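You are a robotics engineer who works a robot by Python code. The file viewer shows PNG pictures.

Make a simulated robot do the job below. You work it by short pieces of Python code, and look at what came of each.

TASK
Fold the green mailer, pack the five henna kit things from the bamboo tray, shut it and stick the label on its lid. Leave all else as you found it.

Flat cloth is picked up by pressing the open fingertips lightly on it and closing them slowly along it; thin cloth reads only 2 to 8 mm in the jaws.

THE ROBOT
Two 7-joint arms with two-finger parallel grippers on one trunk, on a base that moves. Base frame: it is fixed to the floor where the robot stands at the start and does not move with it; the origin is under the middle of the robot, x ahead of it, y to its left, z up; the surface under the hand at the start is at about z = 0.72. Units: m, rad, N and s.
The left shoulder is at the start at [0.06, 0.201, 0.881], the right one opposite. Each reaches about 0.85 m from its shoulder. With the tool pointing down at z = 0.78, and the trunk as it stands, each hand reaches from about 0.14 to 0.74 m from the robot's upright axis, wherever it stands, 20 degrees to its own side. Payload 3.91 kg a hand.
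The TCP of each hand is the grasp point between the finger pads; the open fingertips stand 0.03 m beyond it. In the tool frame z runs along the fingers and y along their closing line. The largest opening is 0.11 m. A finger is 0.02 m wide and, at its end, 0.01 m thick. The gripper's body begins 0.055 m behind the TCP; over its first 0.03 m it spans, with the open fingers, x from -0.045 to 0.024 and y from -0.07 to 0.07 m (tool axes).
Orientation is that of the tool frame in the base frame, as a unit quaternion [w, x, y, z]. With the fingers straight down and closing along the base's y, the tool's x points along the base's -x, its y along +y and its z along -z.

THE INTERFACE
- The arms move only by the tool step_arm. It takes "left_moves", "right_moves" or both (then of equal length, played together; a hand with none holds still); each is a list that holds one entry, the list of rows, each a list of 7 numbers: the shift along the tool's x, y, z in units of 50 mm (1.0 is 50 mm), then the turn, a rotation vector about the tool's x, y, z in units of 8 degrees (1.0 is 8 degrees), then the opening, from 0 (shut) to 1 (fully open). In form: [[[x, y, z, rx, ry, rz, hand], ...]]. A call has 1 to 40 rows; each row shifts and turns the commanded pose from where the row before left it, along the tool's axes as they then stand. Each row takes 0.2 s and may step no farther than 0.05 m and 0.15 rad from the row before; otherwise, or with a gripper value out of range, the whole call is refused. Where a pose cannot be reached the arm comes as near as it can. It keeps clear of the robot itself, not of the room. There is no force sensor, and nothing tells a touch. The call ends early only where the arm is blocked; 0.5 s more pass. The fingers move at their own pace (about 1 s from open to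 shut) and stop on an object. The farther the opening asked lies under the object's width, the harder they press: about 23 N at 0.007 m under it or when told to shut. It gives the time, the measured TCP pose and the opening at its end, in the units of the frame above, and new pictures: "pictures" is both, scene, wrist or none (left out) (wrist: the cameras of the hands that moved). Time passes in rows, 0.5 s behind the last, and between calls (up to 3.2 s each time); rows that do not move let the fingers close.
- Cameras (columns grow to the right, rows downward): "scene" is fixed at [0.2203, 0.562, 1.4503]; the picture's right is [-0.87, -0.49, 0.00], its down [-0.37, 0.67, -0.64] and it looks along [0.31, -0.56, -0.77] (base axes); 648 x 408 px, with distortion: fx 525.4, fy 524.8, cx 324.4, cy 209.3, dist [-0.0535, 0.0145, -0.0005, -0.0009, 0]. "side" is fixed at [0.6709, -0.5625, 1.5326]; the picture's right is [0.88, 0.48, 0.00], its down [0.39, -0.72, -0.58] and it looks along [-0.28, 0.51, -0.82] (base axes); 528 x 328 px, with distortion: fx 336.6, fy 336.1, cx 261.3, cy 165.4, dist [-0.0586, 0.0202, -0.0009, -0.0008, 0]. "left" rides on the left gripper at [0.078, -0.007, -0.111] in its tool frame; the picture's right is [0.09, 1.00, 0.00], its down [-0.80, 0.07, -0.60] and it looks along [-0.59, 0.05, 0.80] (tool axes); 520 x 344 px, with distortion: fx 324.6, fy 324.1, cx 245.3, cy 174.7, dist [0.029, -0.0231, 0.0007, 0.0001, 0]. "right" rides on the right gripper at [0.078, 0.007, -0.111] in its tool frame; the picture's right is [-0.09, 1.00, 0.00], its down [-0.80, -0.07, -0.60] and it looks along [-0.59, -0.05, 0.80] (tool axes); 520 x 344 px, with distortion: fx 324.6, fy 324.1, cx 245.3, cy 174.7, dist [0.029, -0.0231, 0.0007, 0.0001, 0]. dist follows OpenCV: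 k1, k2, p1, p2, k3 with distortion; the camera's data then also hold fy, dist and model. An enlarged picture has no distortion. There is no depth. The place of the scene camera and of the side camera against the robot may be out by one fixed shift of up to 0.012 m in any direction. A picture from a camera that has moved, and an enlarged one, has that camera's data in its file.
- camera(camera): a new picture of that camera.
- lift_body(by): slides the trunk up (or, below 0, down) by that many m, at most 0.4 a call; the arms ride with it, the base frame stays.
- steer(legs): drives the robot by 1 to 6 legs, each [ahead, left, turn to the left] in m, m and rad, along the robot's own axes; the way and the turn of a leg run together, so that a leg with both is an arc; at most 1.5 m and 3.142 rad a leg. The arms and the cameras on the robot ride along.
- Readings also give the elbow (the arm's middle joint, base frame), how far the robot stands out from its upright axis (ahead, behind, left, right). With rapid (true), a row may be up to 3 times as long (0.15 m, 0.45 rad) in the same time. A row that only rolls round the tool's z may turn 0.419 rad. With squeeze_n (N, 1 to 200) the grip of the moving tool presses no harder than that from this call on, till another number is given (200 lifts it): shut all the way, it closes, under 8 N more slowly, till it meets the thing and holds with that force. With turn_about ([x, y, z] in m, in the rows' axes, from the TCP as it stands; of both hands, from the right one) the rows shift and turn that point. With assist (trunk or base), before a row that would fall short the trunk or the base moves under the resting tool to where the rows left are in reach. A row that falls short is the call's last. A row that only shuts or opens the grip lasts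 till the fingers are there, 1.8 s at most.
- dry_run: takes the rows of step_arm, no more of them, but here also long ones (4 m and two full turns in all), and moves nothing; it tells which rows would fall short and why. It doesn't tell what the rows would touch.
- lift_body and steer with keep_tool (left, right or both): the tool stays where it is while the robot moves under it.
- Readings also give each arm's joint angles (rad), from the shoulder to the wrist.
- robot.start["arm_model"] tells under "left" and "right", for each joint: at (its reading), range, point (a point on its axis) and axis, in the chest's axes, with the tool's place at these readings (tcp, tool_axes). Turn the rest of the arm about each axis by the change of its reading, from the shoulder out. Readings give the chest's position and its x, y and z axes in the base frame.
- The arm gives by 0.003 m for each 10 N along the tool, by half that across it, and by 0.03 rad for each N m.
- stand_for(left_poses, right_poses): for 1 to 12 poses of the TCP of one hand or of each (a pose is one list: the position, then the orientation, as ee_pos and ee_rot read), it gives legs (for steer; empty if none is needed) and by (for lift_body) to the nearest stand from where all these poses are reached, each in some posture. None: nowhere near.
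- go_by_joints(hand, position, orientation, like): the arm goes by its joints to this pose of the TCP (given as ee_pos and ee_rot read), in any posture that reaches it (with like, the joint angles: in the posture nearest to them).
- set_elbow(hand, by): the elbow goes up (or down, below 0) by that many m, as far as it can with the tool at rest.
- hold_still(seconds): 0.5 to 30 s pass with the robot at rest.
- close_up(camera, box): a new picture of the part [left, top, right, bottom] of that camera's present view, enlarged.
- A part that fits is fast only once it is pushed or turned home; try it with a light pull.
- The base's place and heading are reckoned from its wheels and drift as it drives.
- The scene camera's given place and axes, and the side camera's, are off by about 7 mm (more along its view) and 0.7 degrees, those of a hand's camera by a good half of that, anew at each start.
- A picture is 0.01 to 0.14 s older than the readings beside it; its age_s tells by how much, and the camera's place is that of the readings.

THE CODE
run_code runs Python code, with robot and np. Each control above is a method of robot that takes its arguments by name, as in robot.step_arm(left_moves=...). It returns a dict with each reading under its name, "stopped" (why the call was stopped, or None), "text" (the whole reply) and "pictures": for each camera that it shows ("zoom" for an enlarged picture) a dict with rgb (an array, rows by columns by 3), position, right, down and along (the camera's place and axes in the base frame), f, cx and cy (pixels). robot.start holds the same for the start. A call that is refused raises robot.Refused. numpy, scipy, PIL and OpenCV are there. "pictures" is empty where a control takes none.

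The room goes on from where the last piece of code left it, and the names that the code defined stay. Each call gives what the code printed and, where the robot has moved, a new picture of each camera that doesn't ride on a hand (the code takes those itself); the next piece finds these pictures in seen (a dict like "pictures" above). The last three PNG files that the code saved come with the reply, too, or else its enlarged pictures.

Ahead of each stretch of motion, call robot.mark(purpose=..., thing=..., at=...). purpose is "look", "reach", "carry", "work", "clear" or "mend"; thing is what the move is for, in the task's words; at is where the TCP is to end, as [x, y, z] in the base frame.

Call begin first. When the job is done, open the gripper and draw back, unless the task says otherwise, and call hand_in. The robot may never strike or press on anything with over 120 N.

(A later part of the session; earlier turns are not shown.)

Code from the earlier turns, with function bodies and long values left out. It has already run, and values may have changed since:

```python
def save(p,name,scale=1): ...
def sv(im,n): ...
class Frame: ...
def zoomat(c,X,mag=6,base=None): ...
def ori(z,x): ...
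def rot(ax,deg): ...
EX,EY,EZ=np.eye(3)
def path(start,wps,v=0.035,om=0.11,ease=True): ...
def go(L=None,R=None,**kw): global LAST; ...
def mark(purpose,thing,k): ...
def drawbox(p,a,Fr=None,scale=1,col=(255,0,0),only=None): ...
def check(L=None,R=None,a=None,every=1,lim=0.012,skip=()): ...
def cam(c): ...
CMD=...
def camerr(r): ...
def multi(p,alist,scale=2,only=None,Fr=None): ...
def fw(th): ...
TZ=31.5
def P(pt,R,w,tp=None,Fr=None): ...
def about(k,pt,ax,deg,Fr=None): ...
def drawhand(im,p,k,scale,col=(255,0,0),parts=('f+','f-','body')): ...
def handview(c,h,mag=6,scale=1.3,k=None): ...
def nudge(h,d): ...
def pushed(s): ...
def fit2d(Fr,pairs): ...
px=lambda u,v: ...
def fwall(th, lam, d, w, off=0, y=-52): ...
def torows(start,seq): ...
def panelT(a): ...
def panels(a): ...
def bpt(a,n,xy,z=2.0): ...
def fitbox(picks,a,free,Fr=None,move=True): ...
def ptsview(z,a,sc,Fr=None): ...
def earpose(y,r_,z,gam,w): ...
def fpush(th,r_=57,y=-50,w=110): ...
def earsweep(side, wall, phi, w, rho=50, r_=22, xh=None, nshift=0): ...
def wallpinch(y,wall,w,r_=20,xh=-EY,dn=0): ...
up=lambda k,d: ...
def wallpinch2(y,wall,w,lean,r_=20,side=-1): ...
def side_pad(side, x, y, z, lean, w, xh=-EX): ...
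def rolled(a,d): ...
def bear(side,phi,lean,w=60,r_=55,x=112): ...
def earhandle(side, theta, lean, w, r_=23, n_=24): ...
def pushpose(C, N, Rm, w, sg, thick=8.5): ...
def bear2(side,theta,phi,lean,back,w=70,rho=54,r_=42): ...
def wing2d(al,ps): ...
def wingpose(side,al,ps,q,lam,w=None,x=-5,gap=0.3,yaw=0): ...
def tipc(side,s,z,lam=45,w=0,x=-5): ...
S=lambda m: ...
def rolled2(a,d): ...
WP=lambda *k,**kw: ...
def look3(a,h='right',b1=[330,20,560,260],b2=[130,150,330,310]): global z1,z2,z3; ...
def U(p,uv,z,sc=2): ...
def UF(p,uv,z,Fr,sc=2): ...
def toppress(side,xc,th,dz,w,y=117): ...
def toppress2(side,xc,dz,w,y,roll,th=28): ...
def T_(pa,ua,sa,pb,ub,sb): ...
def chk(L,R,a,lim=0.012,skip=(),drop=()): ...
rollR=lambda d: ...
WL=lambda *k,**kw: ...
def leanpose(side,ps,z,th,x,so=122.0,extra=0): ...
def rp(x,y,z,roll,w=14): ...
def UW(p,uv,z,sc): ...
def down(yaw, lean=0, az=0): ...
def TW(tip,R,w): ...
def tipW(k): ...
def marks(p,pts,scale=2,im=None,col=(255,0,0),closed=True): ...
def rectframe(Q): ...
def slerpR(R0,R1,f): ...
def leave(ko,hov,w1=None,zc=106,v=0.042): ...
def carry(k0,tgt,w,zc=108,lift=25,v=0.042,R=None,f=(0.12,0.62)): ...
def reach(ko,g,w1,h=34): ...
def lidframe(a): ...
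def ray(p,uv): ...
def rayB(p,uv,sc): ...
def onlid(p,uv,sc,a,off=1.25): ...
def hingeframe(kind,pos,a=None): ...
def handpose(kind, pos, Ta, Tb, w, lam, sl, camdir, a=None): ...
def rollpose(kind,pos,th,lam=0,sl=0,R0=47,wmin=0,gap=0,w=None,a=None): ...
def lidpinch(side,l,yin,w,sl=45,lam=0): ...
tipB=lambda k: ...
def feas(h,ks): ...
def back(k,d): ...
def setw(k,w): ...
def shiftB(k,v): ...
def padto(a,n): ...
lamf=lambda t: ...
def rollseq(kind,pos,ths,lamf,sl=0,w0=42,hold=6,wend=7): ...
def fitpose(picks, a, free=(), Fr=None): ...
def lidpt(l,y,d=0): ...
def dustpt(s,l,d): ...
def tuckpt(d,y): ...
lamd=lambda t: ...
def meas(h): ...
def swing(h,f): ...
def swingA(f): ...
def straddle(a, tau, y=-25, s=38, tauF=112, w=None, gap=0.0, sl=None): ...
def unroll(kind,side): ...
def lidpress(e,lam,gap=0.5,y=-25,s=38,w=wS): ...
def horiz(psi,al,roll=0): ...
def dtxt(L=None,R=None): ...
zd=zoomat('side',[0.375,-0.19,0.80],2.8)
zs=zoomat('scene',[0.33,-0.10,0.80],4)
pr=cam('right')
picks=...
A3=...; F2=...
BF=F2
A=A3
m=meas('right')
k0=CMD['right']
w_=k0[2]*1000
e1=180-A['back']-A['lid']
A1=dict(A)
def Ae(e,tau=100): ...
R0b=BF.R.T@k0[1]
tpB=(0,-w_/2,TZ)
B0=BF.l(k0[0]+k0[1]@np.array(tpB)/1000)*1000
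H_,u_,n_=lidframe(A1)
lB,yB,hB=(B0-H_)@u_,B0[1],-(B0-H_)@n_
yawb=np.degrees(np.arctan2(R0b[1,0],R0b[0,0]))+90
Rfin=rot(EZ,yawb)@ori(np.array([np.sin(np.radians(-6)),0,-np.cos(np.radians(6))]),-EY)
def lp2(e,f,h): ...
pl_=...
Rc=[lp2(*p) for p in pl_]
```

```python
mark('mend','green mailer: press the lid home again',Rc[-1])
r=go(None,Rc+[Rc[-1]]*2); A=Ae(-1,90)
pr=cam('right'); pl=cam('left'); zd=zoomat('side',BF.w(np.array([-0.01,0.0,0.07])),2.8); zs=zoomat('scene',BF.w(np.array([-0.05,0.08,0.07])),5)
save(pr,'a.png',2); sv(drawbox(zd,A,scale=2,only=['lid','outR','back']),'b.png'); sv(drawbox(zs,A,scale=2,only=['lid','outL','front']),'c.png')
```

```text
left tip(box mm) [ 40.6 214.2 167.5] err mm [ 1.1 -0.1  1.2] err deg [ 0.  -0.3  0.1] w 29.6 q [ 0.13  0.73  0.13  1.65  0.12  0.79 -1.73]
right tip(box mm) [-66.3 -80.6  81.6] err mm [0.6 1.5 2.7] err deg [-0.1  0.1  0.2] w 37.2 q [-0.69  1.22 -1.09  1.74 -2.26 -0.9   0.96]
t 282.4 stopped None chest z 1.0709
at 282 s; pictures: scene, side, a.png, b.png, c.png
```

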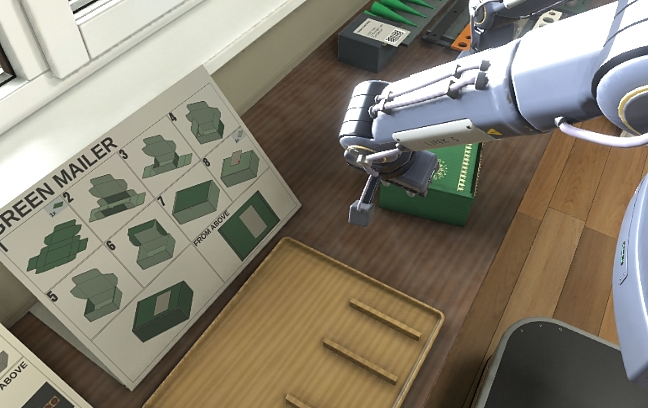

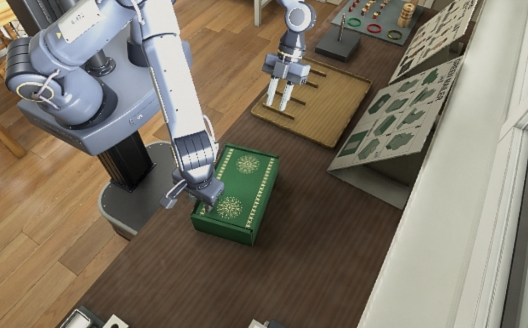

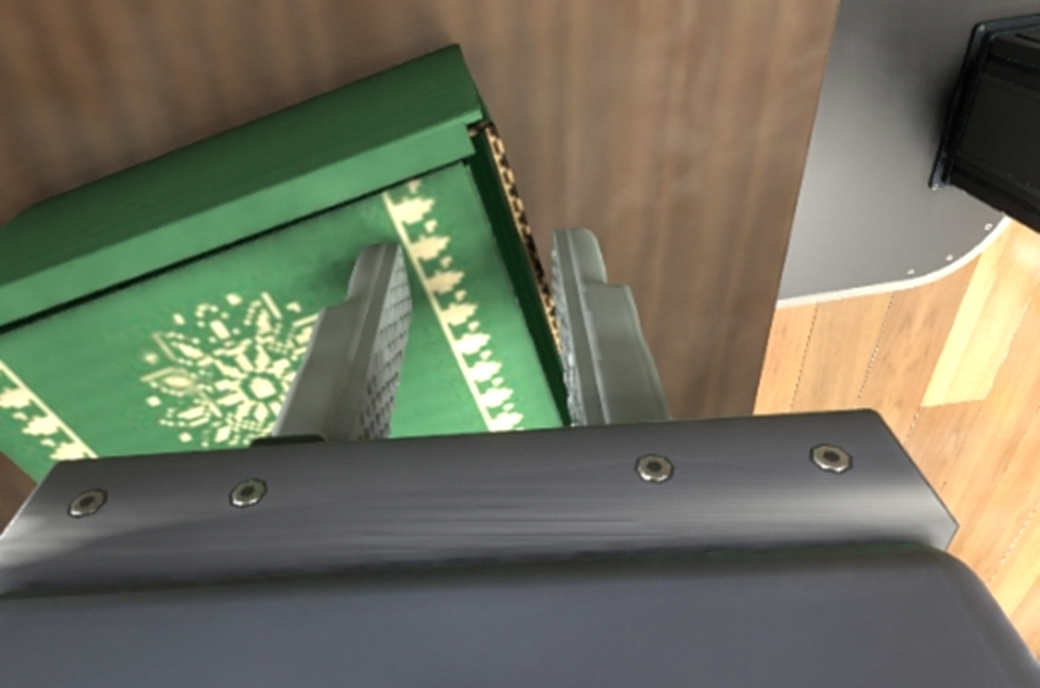

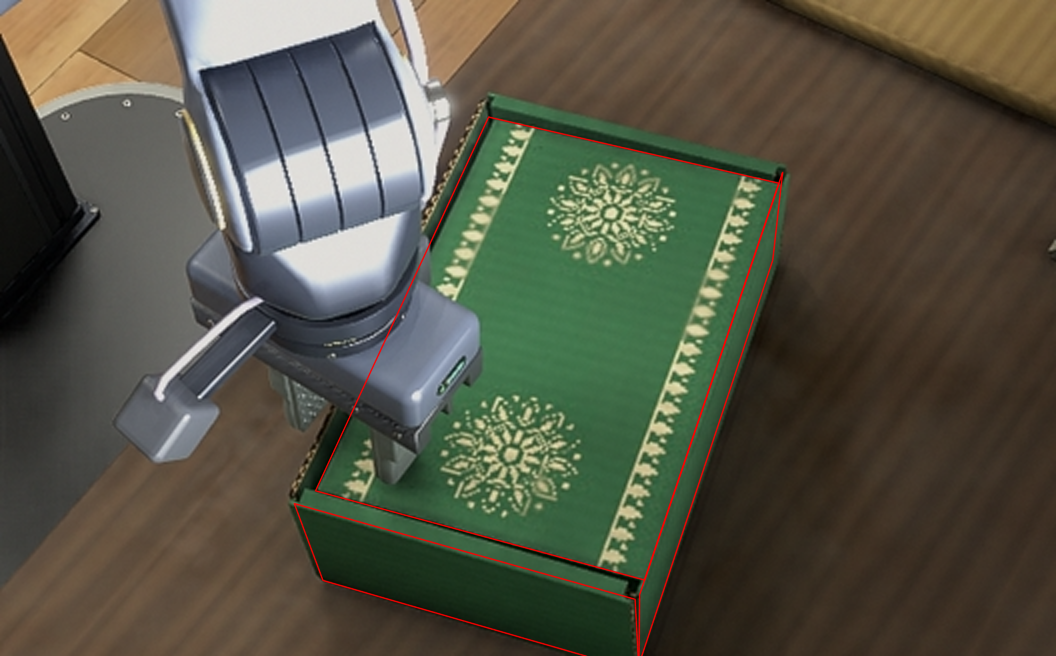

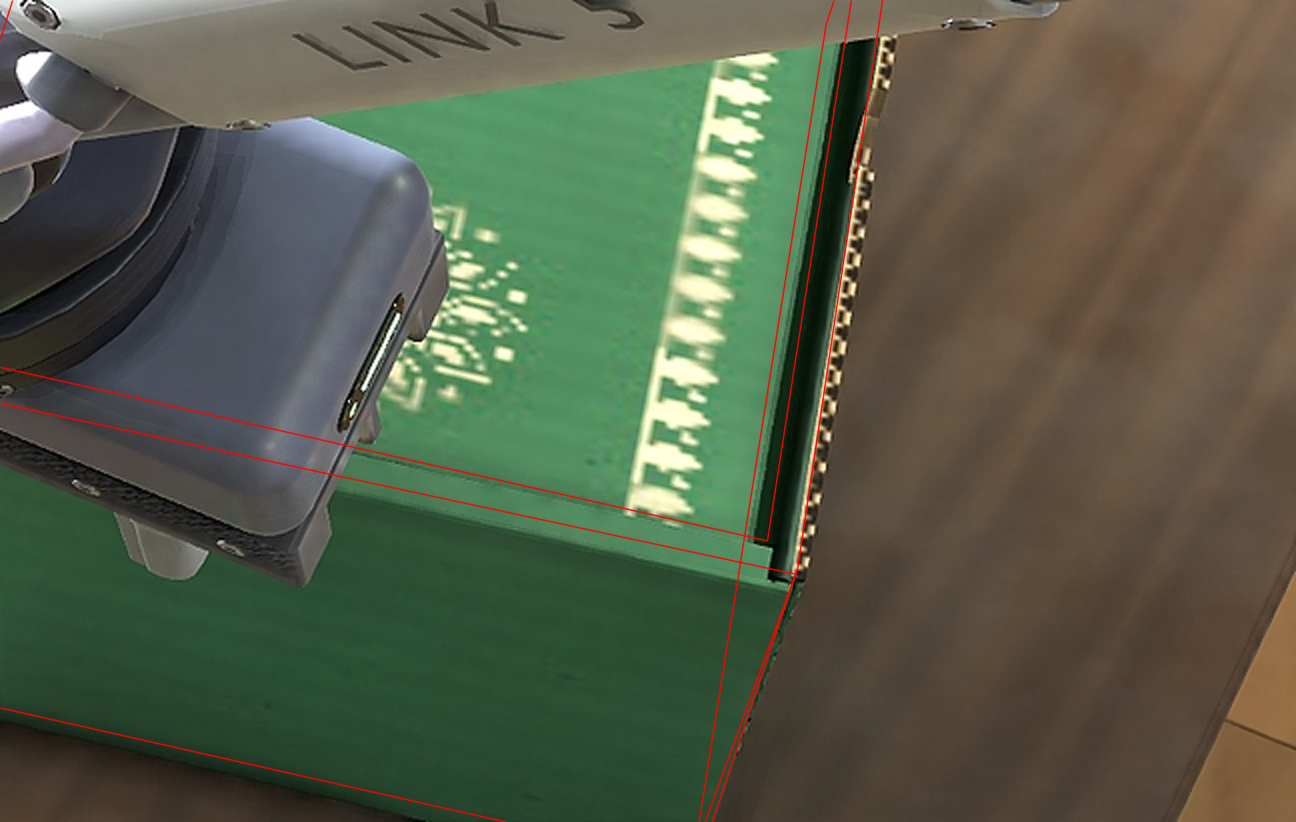

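```python
robot.hold_still(seconds=30); robot.hold_still(seconds=20)
k0=CMD['right']; Ru=[up(k0,4),up(k0,10),up(k0,16)]
mark('mend','green mailer: ease off the lid to see that it holds',Ru[-1])
r=go(None,Ru)
pr=cam('right'); pl=cam('left'); zd=zoomat('side',BF.w(np.array([-0.01,0.0,0.07])),2.8); zs=zoomat('scene',BF.w(np.array([-0.05,0.08,0.07])),5)
save(pr,'a.png',2); sv(drawbox(zd,A,scale=2,only=['lid','outR','back']),'b.png'); sv(drawbox(zs,A,scale=2,only=['lid','outL','front']),'c.png')
```

```text
left tip(box mm) [ 40.7 214.  167.8] err mm [ 1.1 -0.3  1.5] err deg [ 0.  -0.3  0.1] w 29.6 q [ 0.13  0.72  0.13  1.65  0.12  0.79 -1.73]
right tip(box mm) [-66.8 -80.8  94.9] err mm [ 0.1  1.2 -0. ] err deg [-0.   0.2  0.2] w 37.7 q [-0.71  1.2  -1.12  1.74 -2.29 -0.93  0.97]
t 333.4 stopped None chest z 1.0707
at 333 s; pictures: scene, side, a.png, b.png, c.png
```

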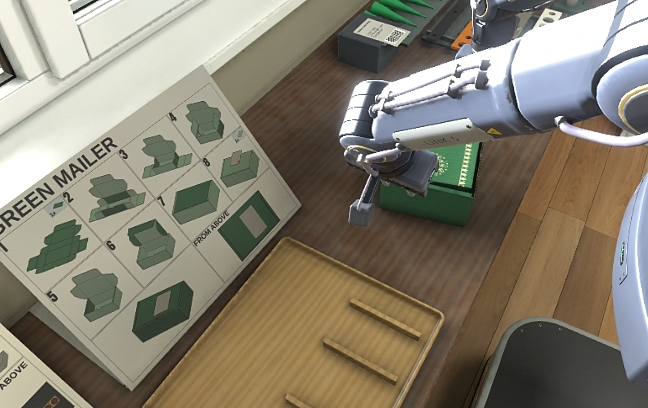

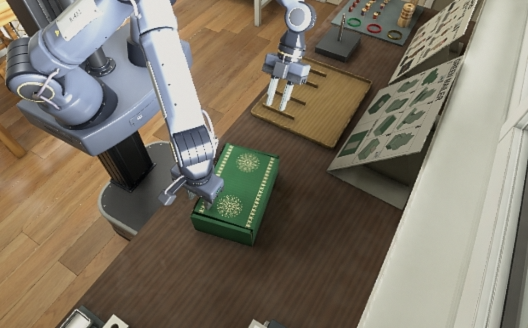

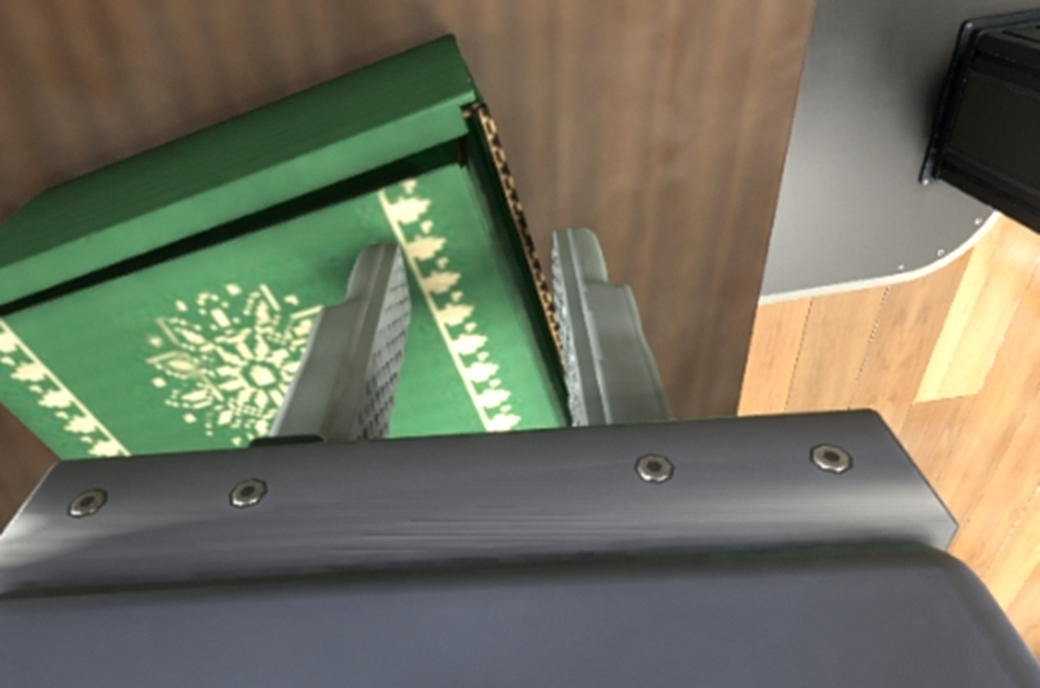

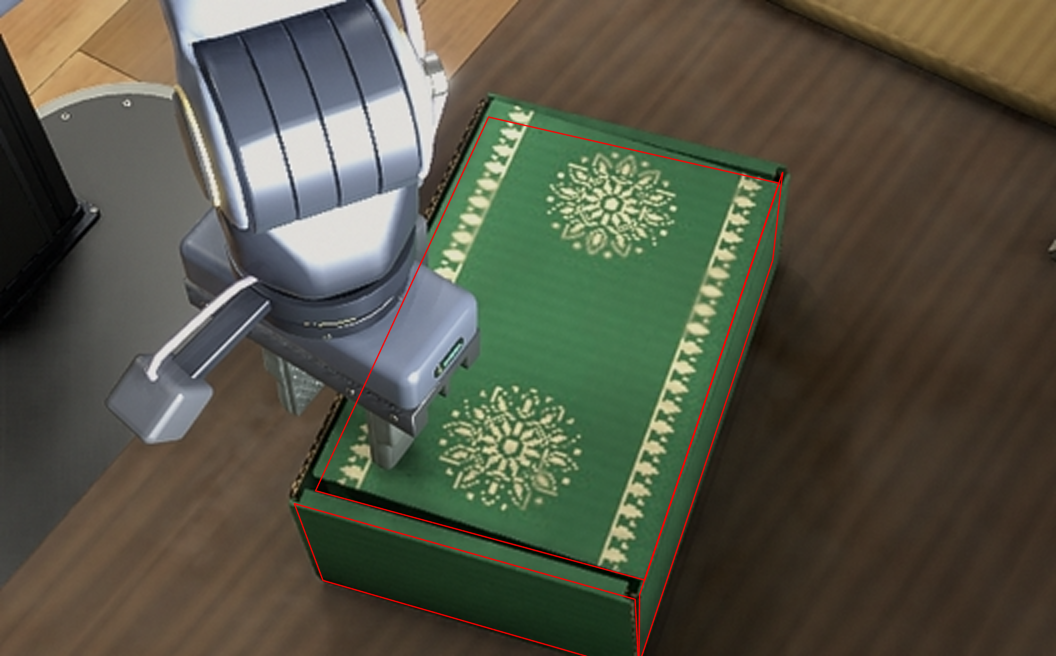

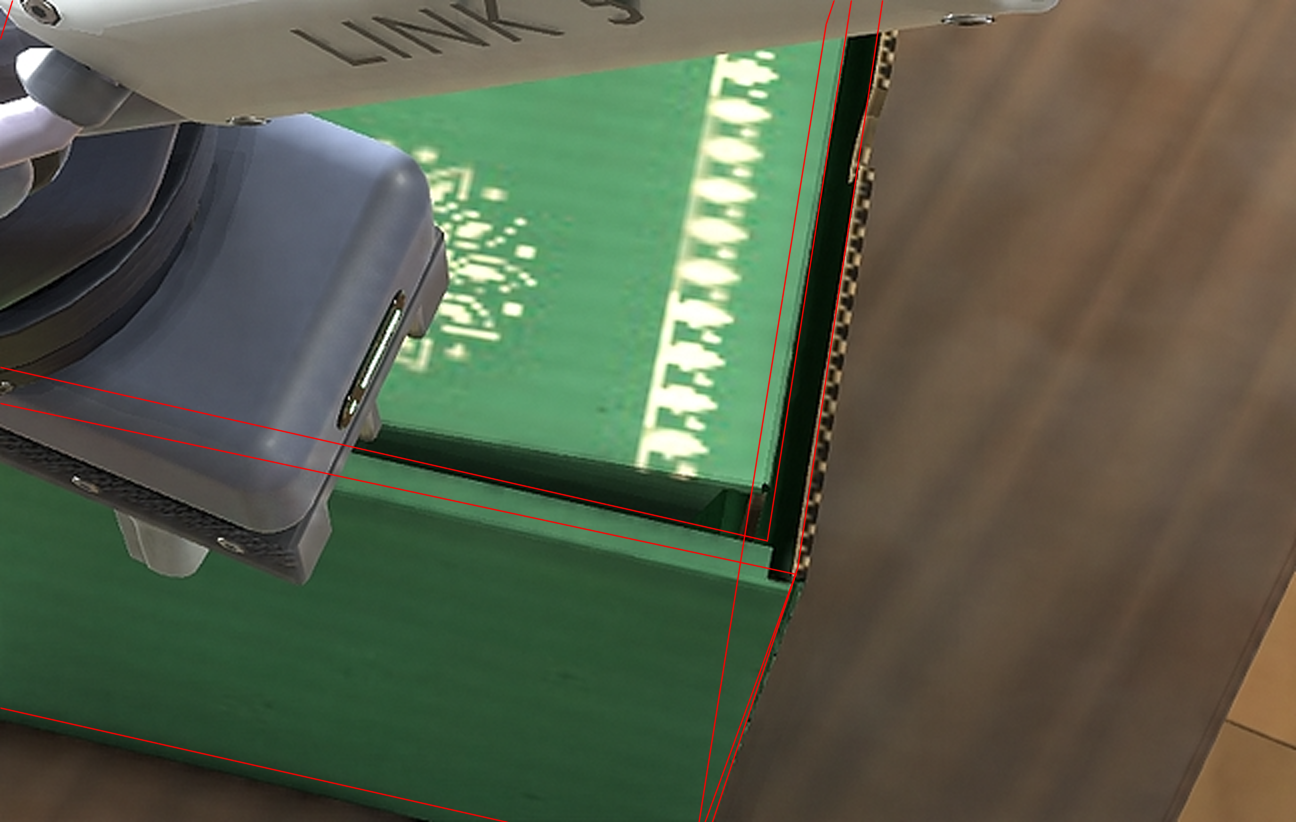

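```python
def lp3(e,R,h=2.0,w=w_):
    H,u,n=lidframe(Ae(e)); return P(H+lB*u+yB*EY-h*n,R,w,tp=(0,-w_/2,TZ))
Ru=[lp3(e,Rfin) for e in (7,11,15,19,23,25)]
print([tipB(k) for k in Ru])
mark('mend','green mailer: let the lid up to re-bend the tuck flap',Ru[-1])
r=go(None,Ru)
pr=cam('right'); pl=cam('left'); zd=zoomat('side',BF.w(np.array([-0.01,0.0,0.08])),2.8); zs=zoomat('scene',BF.w(np.array([-0.05,0.08,0.09])),5)
A=Ae(15)
sv(drawbox(pr,A,scale=2,only=['lid','tuck','front']),'a.png'); sv(drawbox(zd,A,scale=2,only=['lid','outR','back']),'b.png'); sv(drawbox(zs,A,scale=2,only=['lid','outL','front','tuck']),'c.png')
```

```text
[array([-65.3, -81.9,  98.7]), array([-63.5, -81.9, 107.5]), array([-61.1, -81.9, 116.2]), array([-58. , -81.9, 124.7]), array([-54.4, -81.9, 132.9]), array([-52.4, -81.9, 137. ])]
left tip(box mm) [ 40.8 214.  167.6] err mm [ 1.2 -0.3  1.3] err deg [ 0.  -0.3  0.1] w 29.6 q [ 0.13  0.73  0.13  1.65  0.12  0.79 -1.73]
right tip(box mm) [-51.9 -80.3 137.7] err mm [ 0.5  1.7 -0.8] err deg [-0.1  0.3  0.2] w 37.7 q [-0.76  1.16 -1.19  1.68 -2.35 -1.04  1.03]
t 334.9 stopped None chest z 1.0708
at 335 s; pictures: scene, side, a.png, b.png, c.png
```

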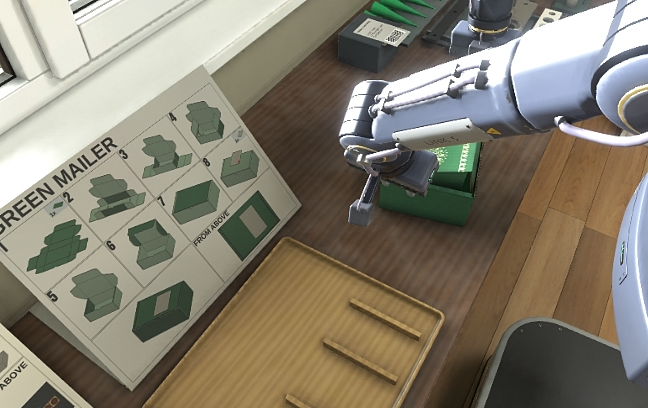

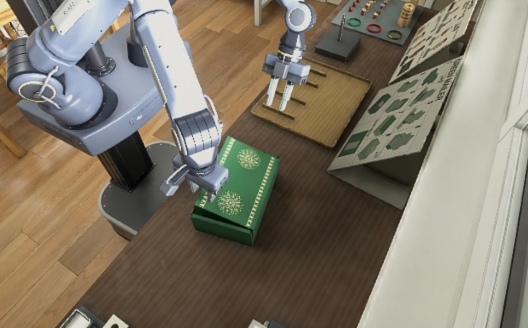

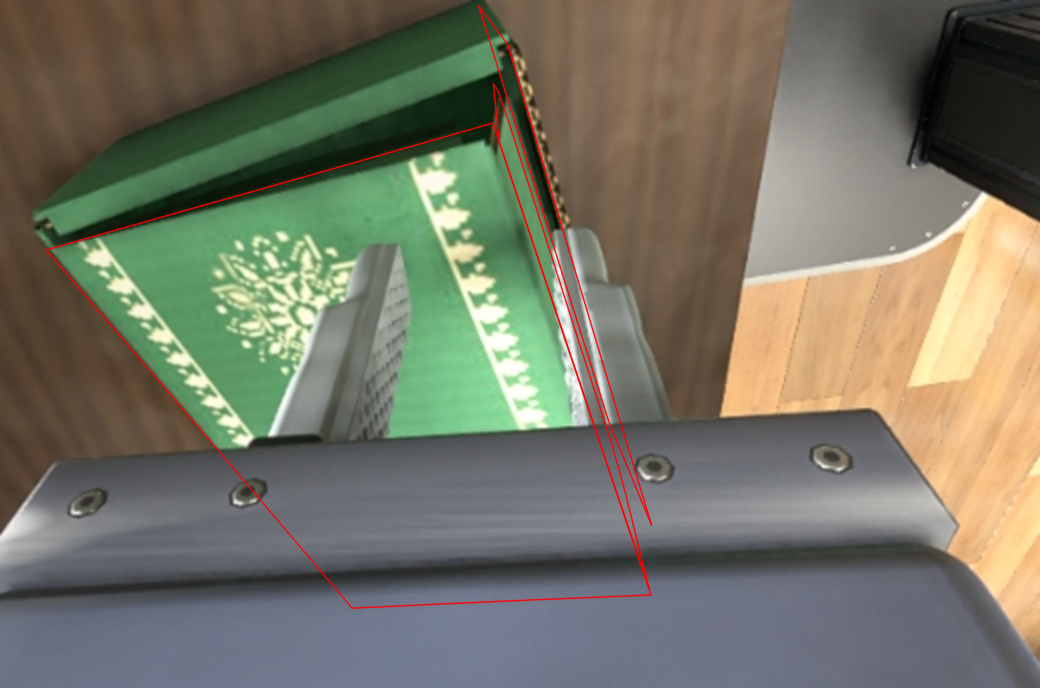

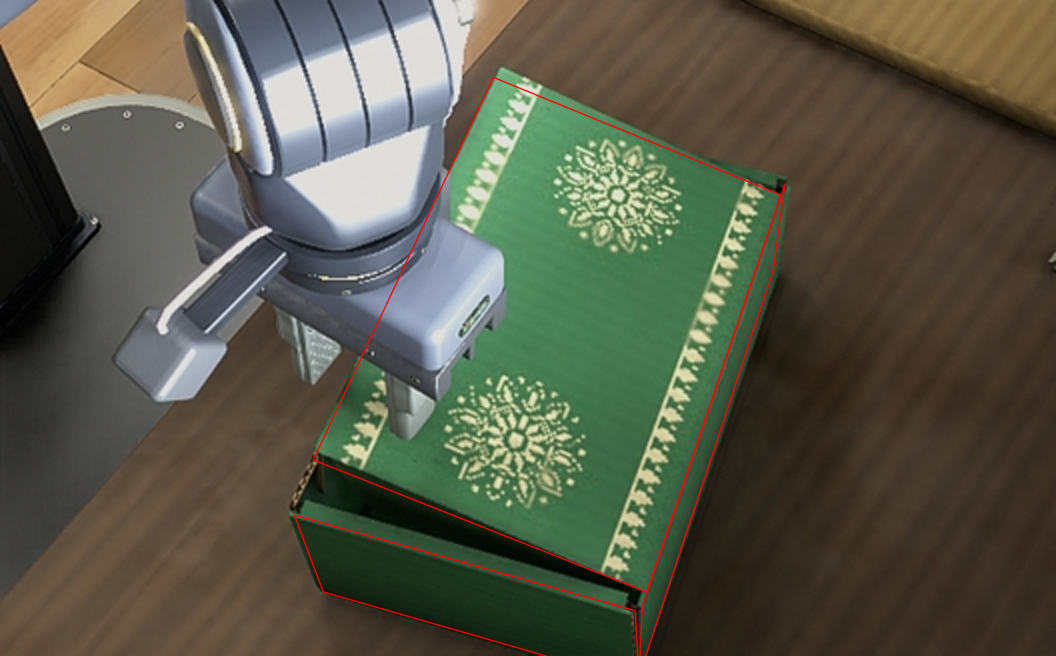

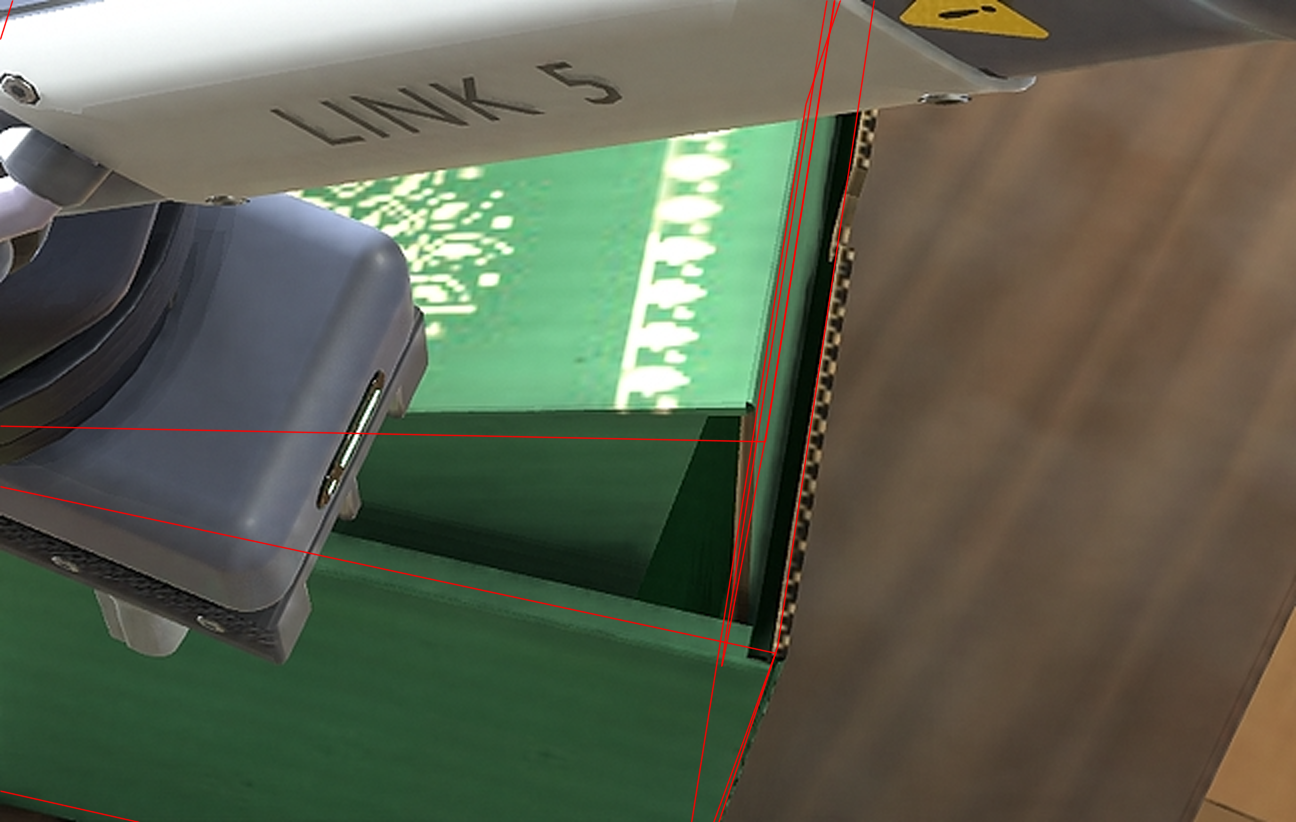

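```python
picks=[(zd,2,lidpt(152.5,110.5,-0.5),(501,68)),(zd,2,lidpt(152.5,-110.5,-0.5),(314,455)),(zd,2,(-78.7,-121.5,79.5),(290,513)),(zd,2,(-78,-121.2,1),(318,589)),(zd,2,lidpt(1,-110.5,-0.5),(640,590)),
       (zs,2,lidpt(152.5,110.5,-0.5),(752,404)),(zs,2,(-78.7,121.5,79.5),(778,663)),
       (pr,2,lidpt(152.5,-110.5,-0.5),(488,140)),(zs,2,tuckpt(45,105),(744,612))]
F2,A3=fitpose(picks,dict(Ae(18),tuck=98),free=('back','lid','tuck'))
print(F2.o,np.degrees(F2.a),A3['back'],A3['lid'],A3['tuck'],180-A3['back']-A3['lid'])
print(np.round(tuckpt(72,0)(A3),1))
sv(drawbox(zs,A3,F2,scale=2,only=['lid','tuck','outL','dustL','front']),'b.png')
sv(drawbox(pl,A3,F2,scale=2,only=['lid','tuck','front','dustL','outL']),'c.png')
```

```text
[-1.18  0.64 -0.45 -1.6   2.62 -2.22] [ -1.8  -0.3   0.6  -3.2  -1.8   0.3   0.7   0.5   5.3   0.9  -1.8  16.8  -1.6   5.7   1.3  -5.4   1.6 -19.8]
[ 0.3847 -0.1818  0.718 ] 11.636385738110448 85.95925083243408 77.05967319577665 95.78432706723046 16.981075971789267
[-76.9   0.   52.8]
at 335 s; pictures: b.png, c.png
```

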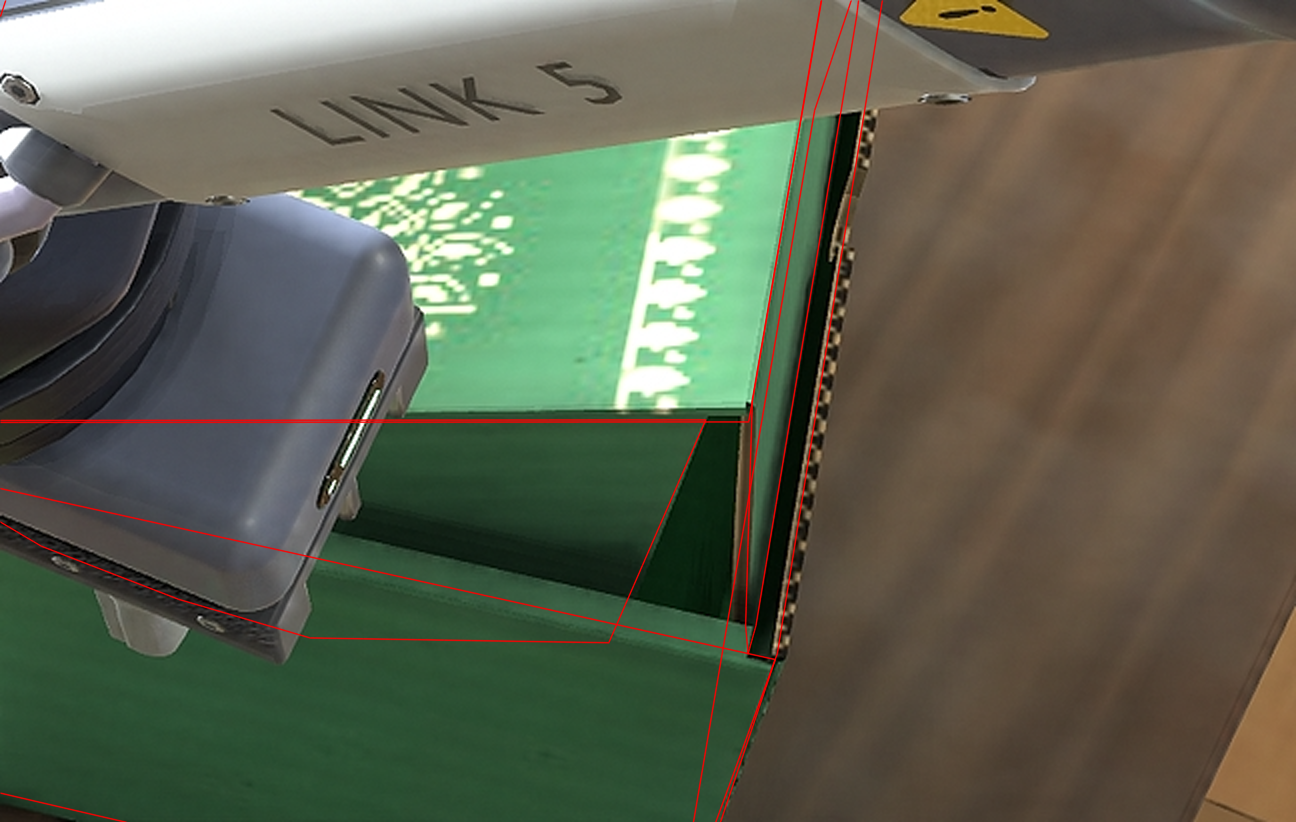

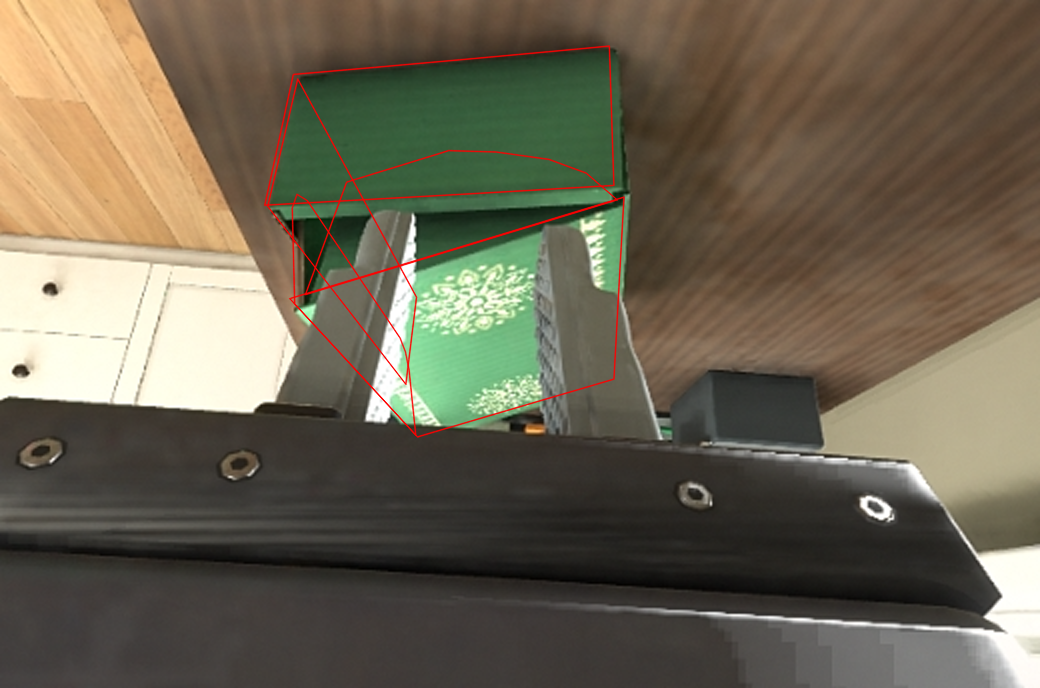

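```python
F2,A3=fitpose(picks[:-1],dict(Ae(18),tuck=98),free=('back','lid'))
print(F2.o,np.degrees(F2.a),A3['back'],A3['lid'],180-A3['back']-A3['lid'],np.round(tuckpt(72,0)(A3),1))
BF=F2; A=A3; e2=180-A['back']-A['lid']; bk=A['back']
def Ae(e,tau=100): return dict(A,back=bk,lid=180-bk-e,tuck=tau)
S_=lambda e,t,w=None,g=1.0: straddle(Ae(e,t),t,y=-62,s=30,tauF=t,w=None,gap=g) if w is None else setw(straddle(Ae(e,t),t,y=-62,s=30,tauF=t,gap=g),w)
ks0=S_(e2,105); print(tipB(ks0),ks0[2])
appr=path(CMD['right'],[setw(back(ks0,20),46),setw(ks0,46)],v=0.02,om=0.145)
arc=[ks0,ks0]+[S_(e,t) for e,t in [(e2+2,105),(24,105),(29,105),(34,103),(38,96),(41.5,87),(43.5,79)]]+[S_(44,77,54)]
for k in appr+arc: print(tipB(k),round(k[2]*1000,1),np.round(BF.R.T@k[1][:,2],2))
As=[Ae(e2,98)]*len(appr)+[Ae(e,t) for e,t in [(e2,105),(e2,105),(e2+2,105),(24,105),(29,105),(34,103),(38,96),(41.5,87),(43.5,79),(44,77)]]
check(None,appr+arc,As,1,0.012); print(dtxt(None,appr+arc))
```

```text
[-1.01 -0.07 -0.43 -1.28  1.13] [-1.8 -3.  -0.1 -4.8 -2.4  1.8  0.2  1.9  4.   2.1 -0.3  0.3 -1.   2.6 -0.5 -3.6]
[ 0.3849 -0.1825  0.718 ] 11.652235144167653 86.28460461996934 75.56621505892826 18.149180321102392 [-75.1   0.   55.6]
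[-49.2 -62.  107.9] 0.03930713674976682
[-53.  -80.8 136.5] 38.8 [-0.03  0.01 -1.  ]
[-55.  -78.5 135.5] 39.9 [ 0.08  0.   -1.  ]
[-56.7 -75.6 134.4] 41.0 [ 0.2  -0.01 -0.98]
[-58.2 -72.4 133.2] 42.1 [ 0.33 -0.01 -0.94]
[-59.4 -69.  131.8] 43.2 [ 0.44 -0.01 -0.9 ]
[-60.4 -65.7 129.7] 44.3 [ 0.52 -0.   -0.85]
[-60.8 -63.1 126.6] 45.4 [ 0.57 -0.   -0.82]
[-58.2 -61.6 119.7] 46.0 [ 0.58  0.   -0.82]
[-49.2 -62.  107.9] 46.0 [ 0.58  0.   -0.82]
[-49.2 -62.  107.9] 39.3 [ 0.58  0.   -0.82]
[-49.2 -62.  107.9] 39.3 [ 0.58  0.   -0.82]
[-48.1 -62.  112.5] 39.3 [ 0.55 -0.   -0.84]
[-45.6 -62.  121.1] 39.3 [ 0.49 -0.   -0.87]
[-41.5 -62.  132.1] 39.3 [ 0.41  0.   -0.91]
[-36.9 -62.  142.8] 40.1 [ 0.32 -0.   -0.95]
[-33.7 -62.  151.9] 42.8 [ 0.19  0.   -0.98]
[-30.8 -62.  160.4] 45.9 [ 0.05 -0.   -1.  ]
[-29.1 -62.  166. ] 48.5 [-0.05  0.   -1.  ]
[-28.6 -62.  167.4] 54.0 [-0.08  0.   -1.  ]
rows 19 joint margin {'left': [np.float64(1.0), 4, 0], 'right': [np.float64(0.34), 4, 6]} end q {'left': [0.14, 0.73, 0.13, 1.65, 0.12, 0.79, -1.73], 'right': [-0.84, 1.18, -1.26, 1.62, -2.34, -1.13, 0.86]}
  near: right/f+/tuck 1.0@8, right/f-/lid 3.5@11, right/f+/front 11.4@8
dry 19 rows: every row is in reach
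at 335 s; pictures: scene, side
```

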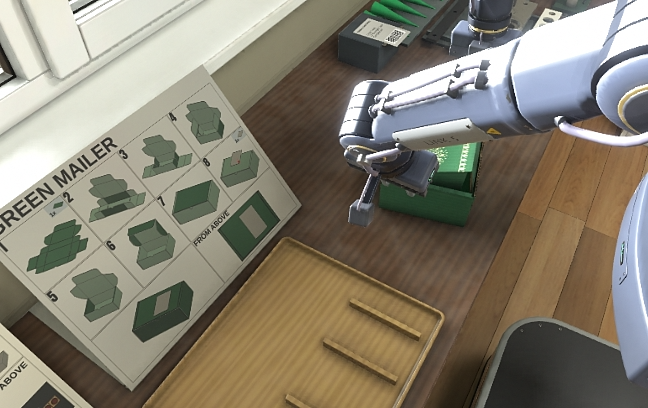

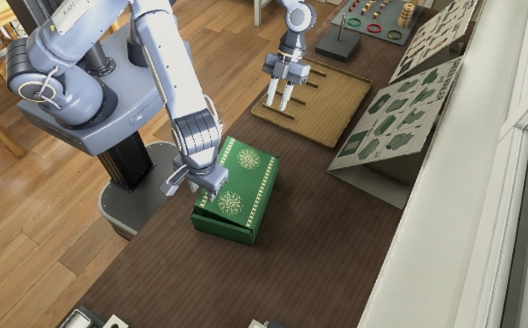

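```python
mark('mend','green mailer: lift the tuck flap out to re-bend it',arc[-1])
r=go(None,appr+arc[1:]+[arc[-1]]); A=Ae(44,77)
pr=cam('right'); pl=cam('left'); zd=zoomat('side',BF.w(np.array([-0.01,0.0,0.11])),2.6); zs=zoomat('scene',BF.w(np.array([-0.04,0.08,0.12])),4)
sv(drawbox(pr,A,scale=2,only=['lid','tuck','front']),'a.png'); sv(drawbox(zd,A,scale=2,only=['lid','outR','back','tuck']),'b.png'); sv(drawbox(zs,A,scale=2,only=['lid','outL','front','tuck','dustL']),'c.png')
```

```text
left tip(box mm) [ 39.9 213.7 167.7] err mm [ 1.  -0.7  1.4] err deg [ 0.  -0.3  0.1] w 29.6 q [ 0.13  0.72  0.13  1.65  0.12  0.79 -1.73]
right tip(box mm) [-28.  -60.8 168.6] err mm [ 0.7  1.1 -0.3] err deg [0.4 0.4 0. ] w 54.4 q [-0.05  0.73  0.09  1.61 -0.49  1.   -1.32]
t 340.5 stopped None chest z 1.0706
at 340 s; pictures: scene, side, a.png, b.png, c.png
```

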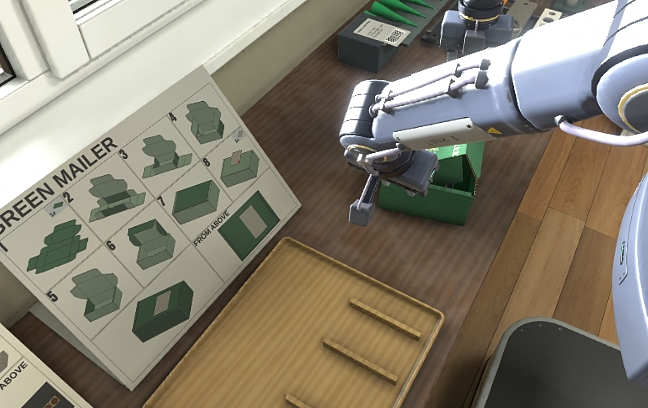

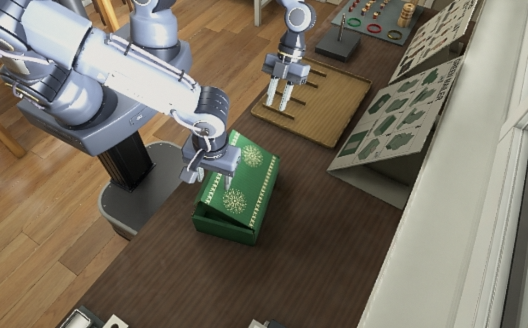

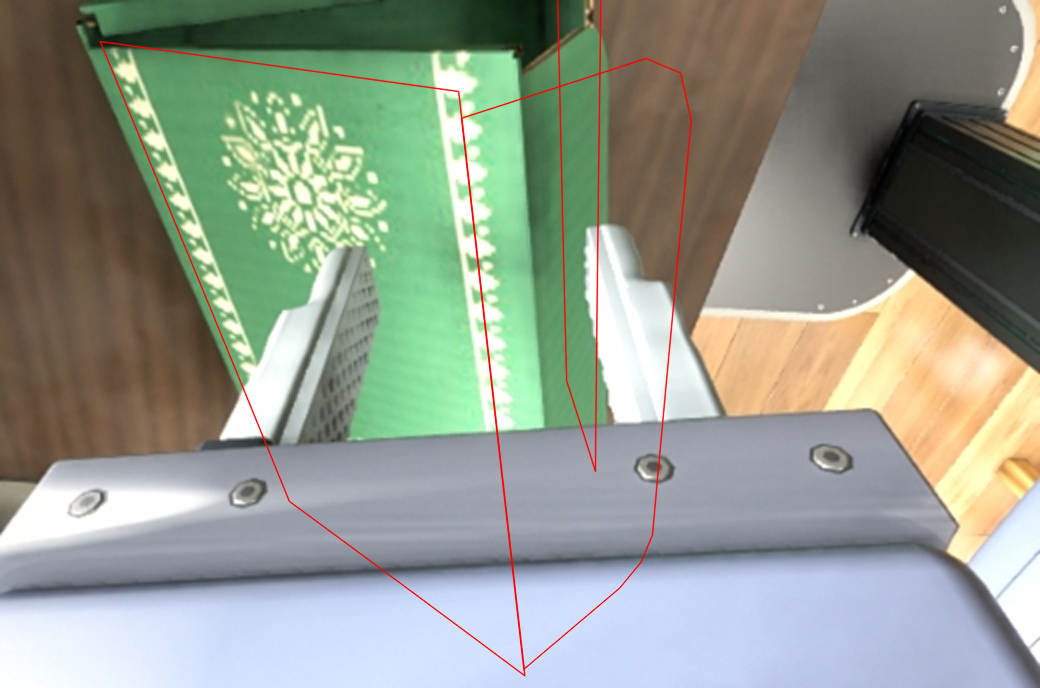

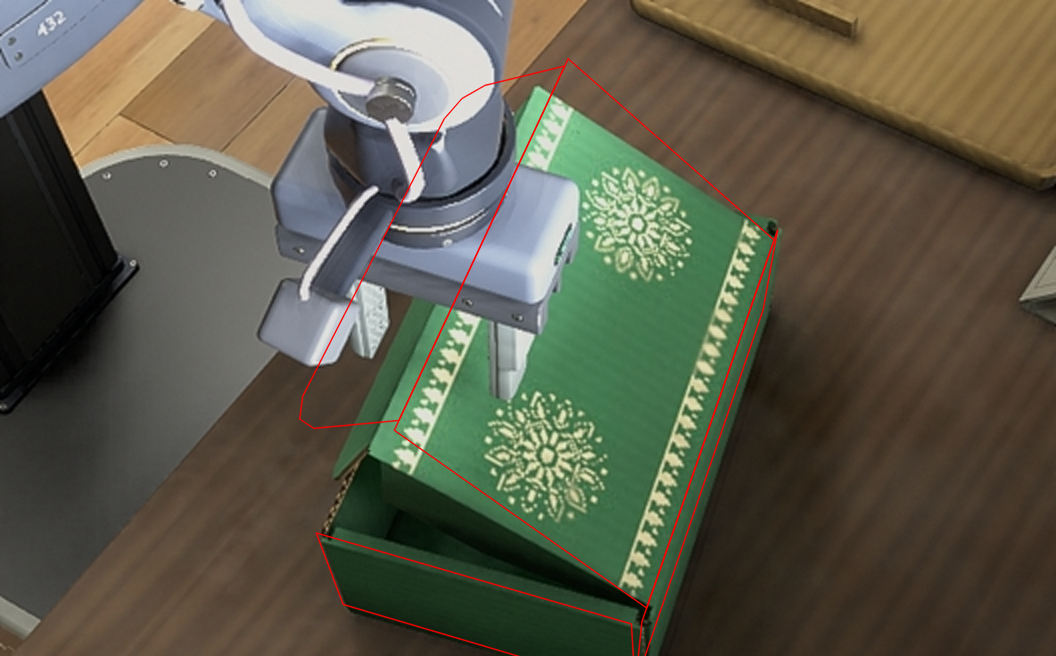

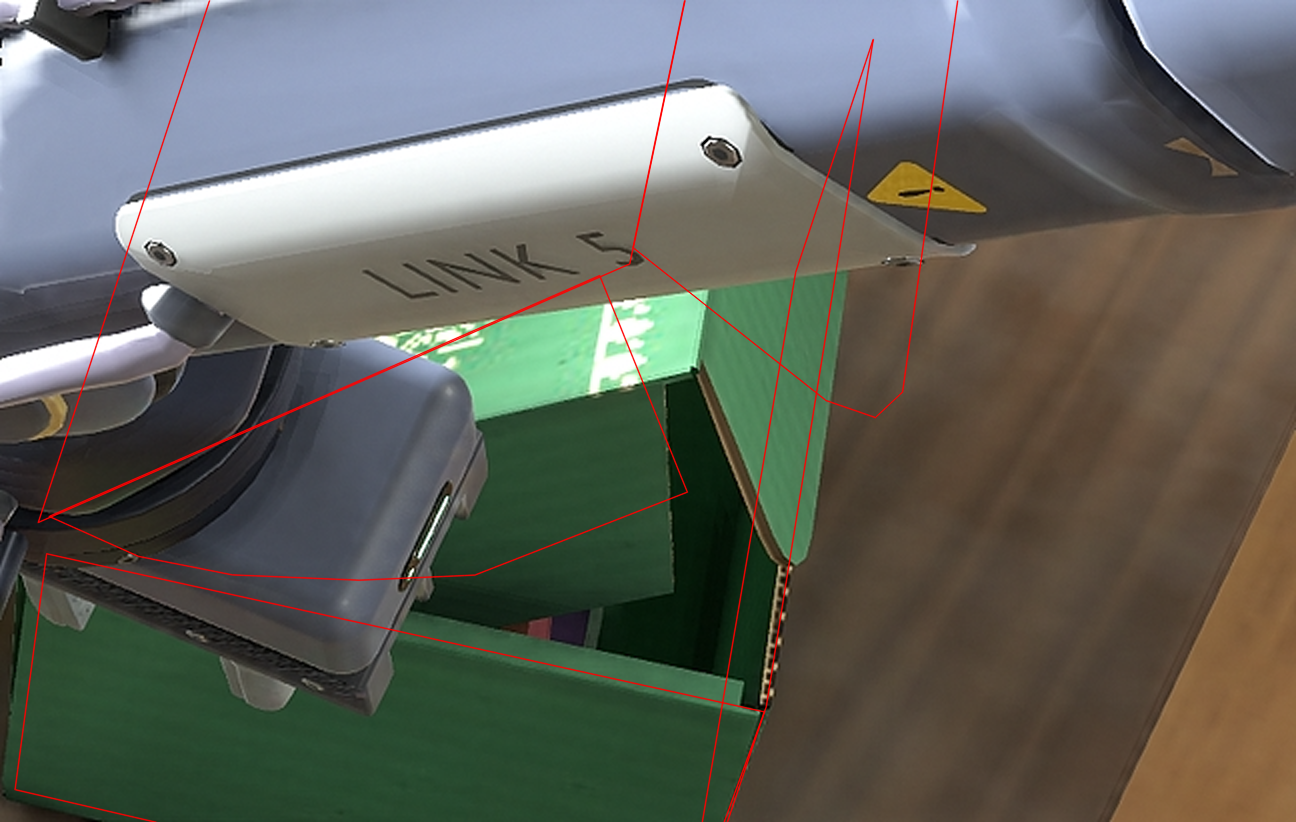

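```python
picks=[(zd,2,lidpt(152.5,110.5,-0.5),(537,86)),(zd,2,lidpt(152.5,-110.5,-0.5),(369,451)),(zd,2,(-78.7,-121.5,79.5),(320,538)),(zd,2,(-78,-121.2,1),(347,612)),(zd,2,lidpt(1,-110.5,-0.5),(651,607)),
       (zs,2,lidpt(152.5,110.5,-0.5),(697,368)),(zs,2,(-78.7,121.5,79.5),(763,714)),(zs,2,(78,121.2,1),(4,795)),
       (pr,2,lidpt(152.5,-110.5,-0.5),(517,49)),(zs,2,tuckpt(66,99),(795,564)),(zd,2,tuckpt(66,-99),(334,476)),(zs,2,dustpt(1,120.6,68.8),(674,592))]
F2,A3=fitpose(picks,dict(Ae(31),tuck=92),free=('back','lid','tuck','dustL'))
print(F2.o,np.degrees(F2.a),A3['back'],A3['lid'],A3['tuck'],A3['dustL'],'e',180-A3['back']-A3['lid'],np.round(tuckpt(72,0)(A3),1))
sv(drawbox(zs,A3,F2,scale=2,only=['lid','tuck','outL','dustL','front']),'b.png')
sv(drawbox(pl,A3,F2,scale=2,only=['lid','tuck','front','dustL','outL']),'c.png')
sv(drawbox(pr,A3,F2,scale=2,only=['lid','tuck','front','dustR']),'a.png')
```

```text
[ 2.83  0.47  0.87  0.05 -1.45  1.47 -2.3 ] [-1.4 -3.8 -0.9 -0.3  1.   2.1  1.8 -1.5  3.2  0.2 -1.2 -0.  -1.9 -0.4  3.6  0.4  1.7 -0.9 -0.7 -0.2 -1.5 -0.3 -0.4 -0. ]
[ 0.3877 -0.182   0.718 ] 12.527010594581071 86.33197876179456 61.26969084351671 93.46673377969465 99.69932737225402 e 32.39833039468873 [-81.2   0.   97.5]
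at 340 s; pictures: b.png, c.png, a.png
```

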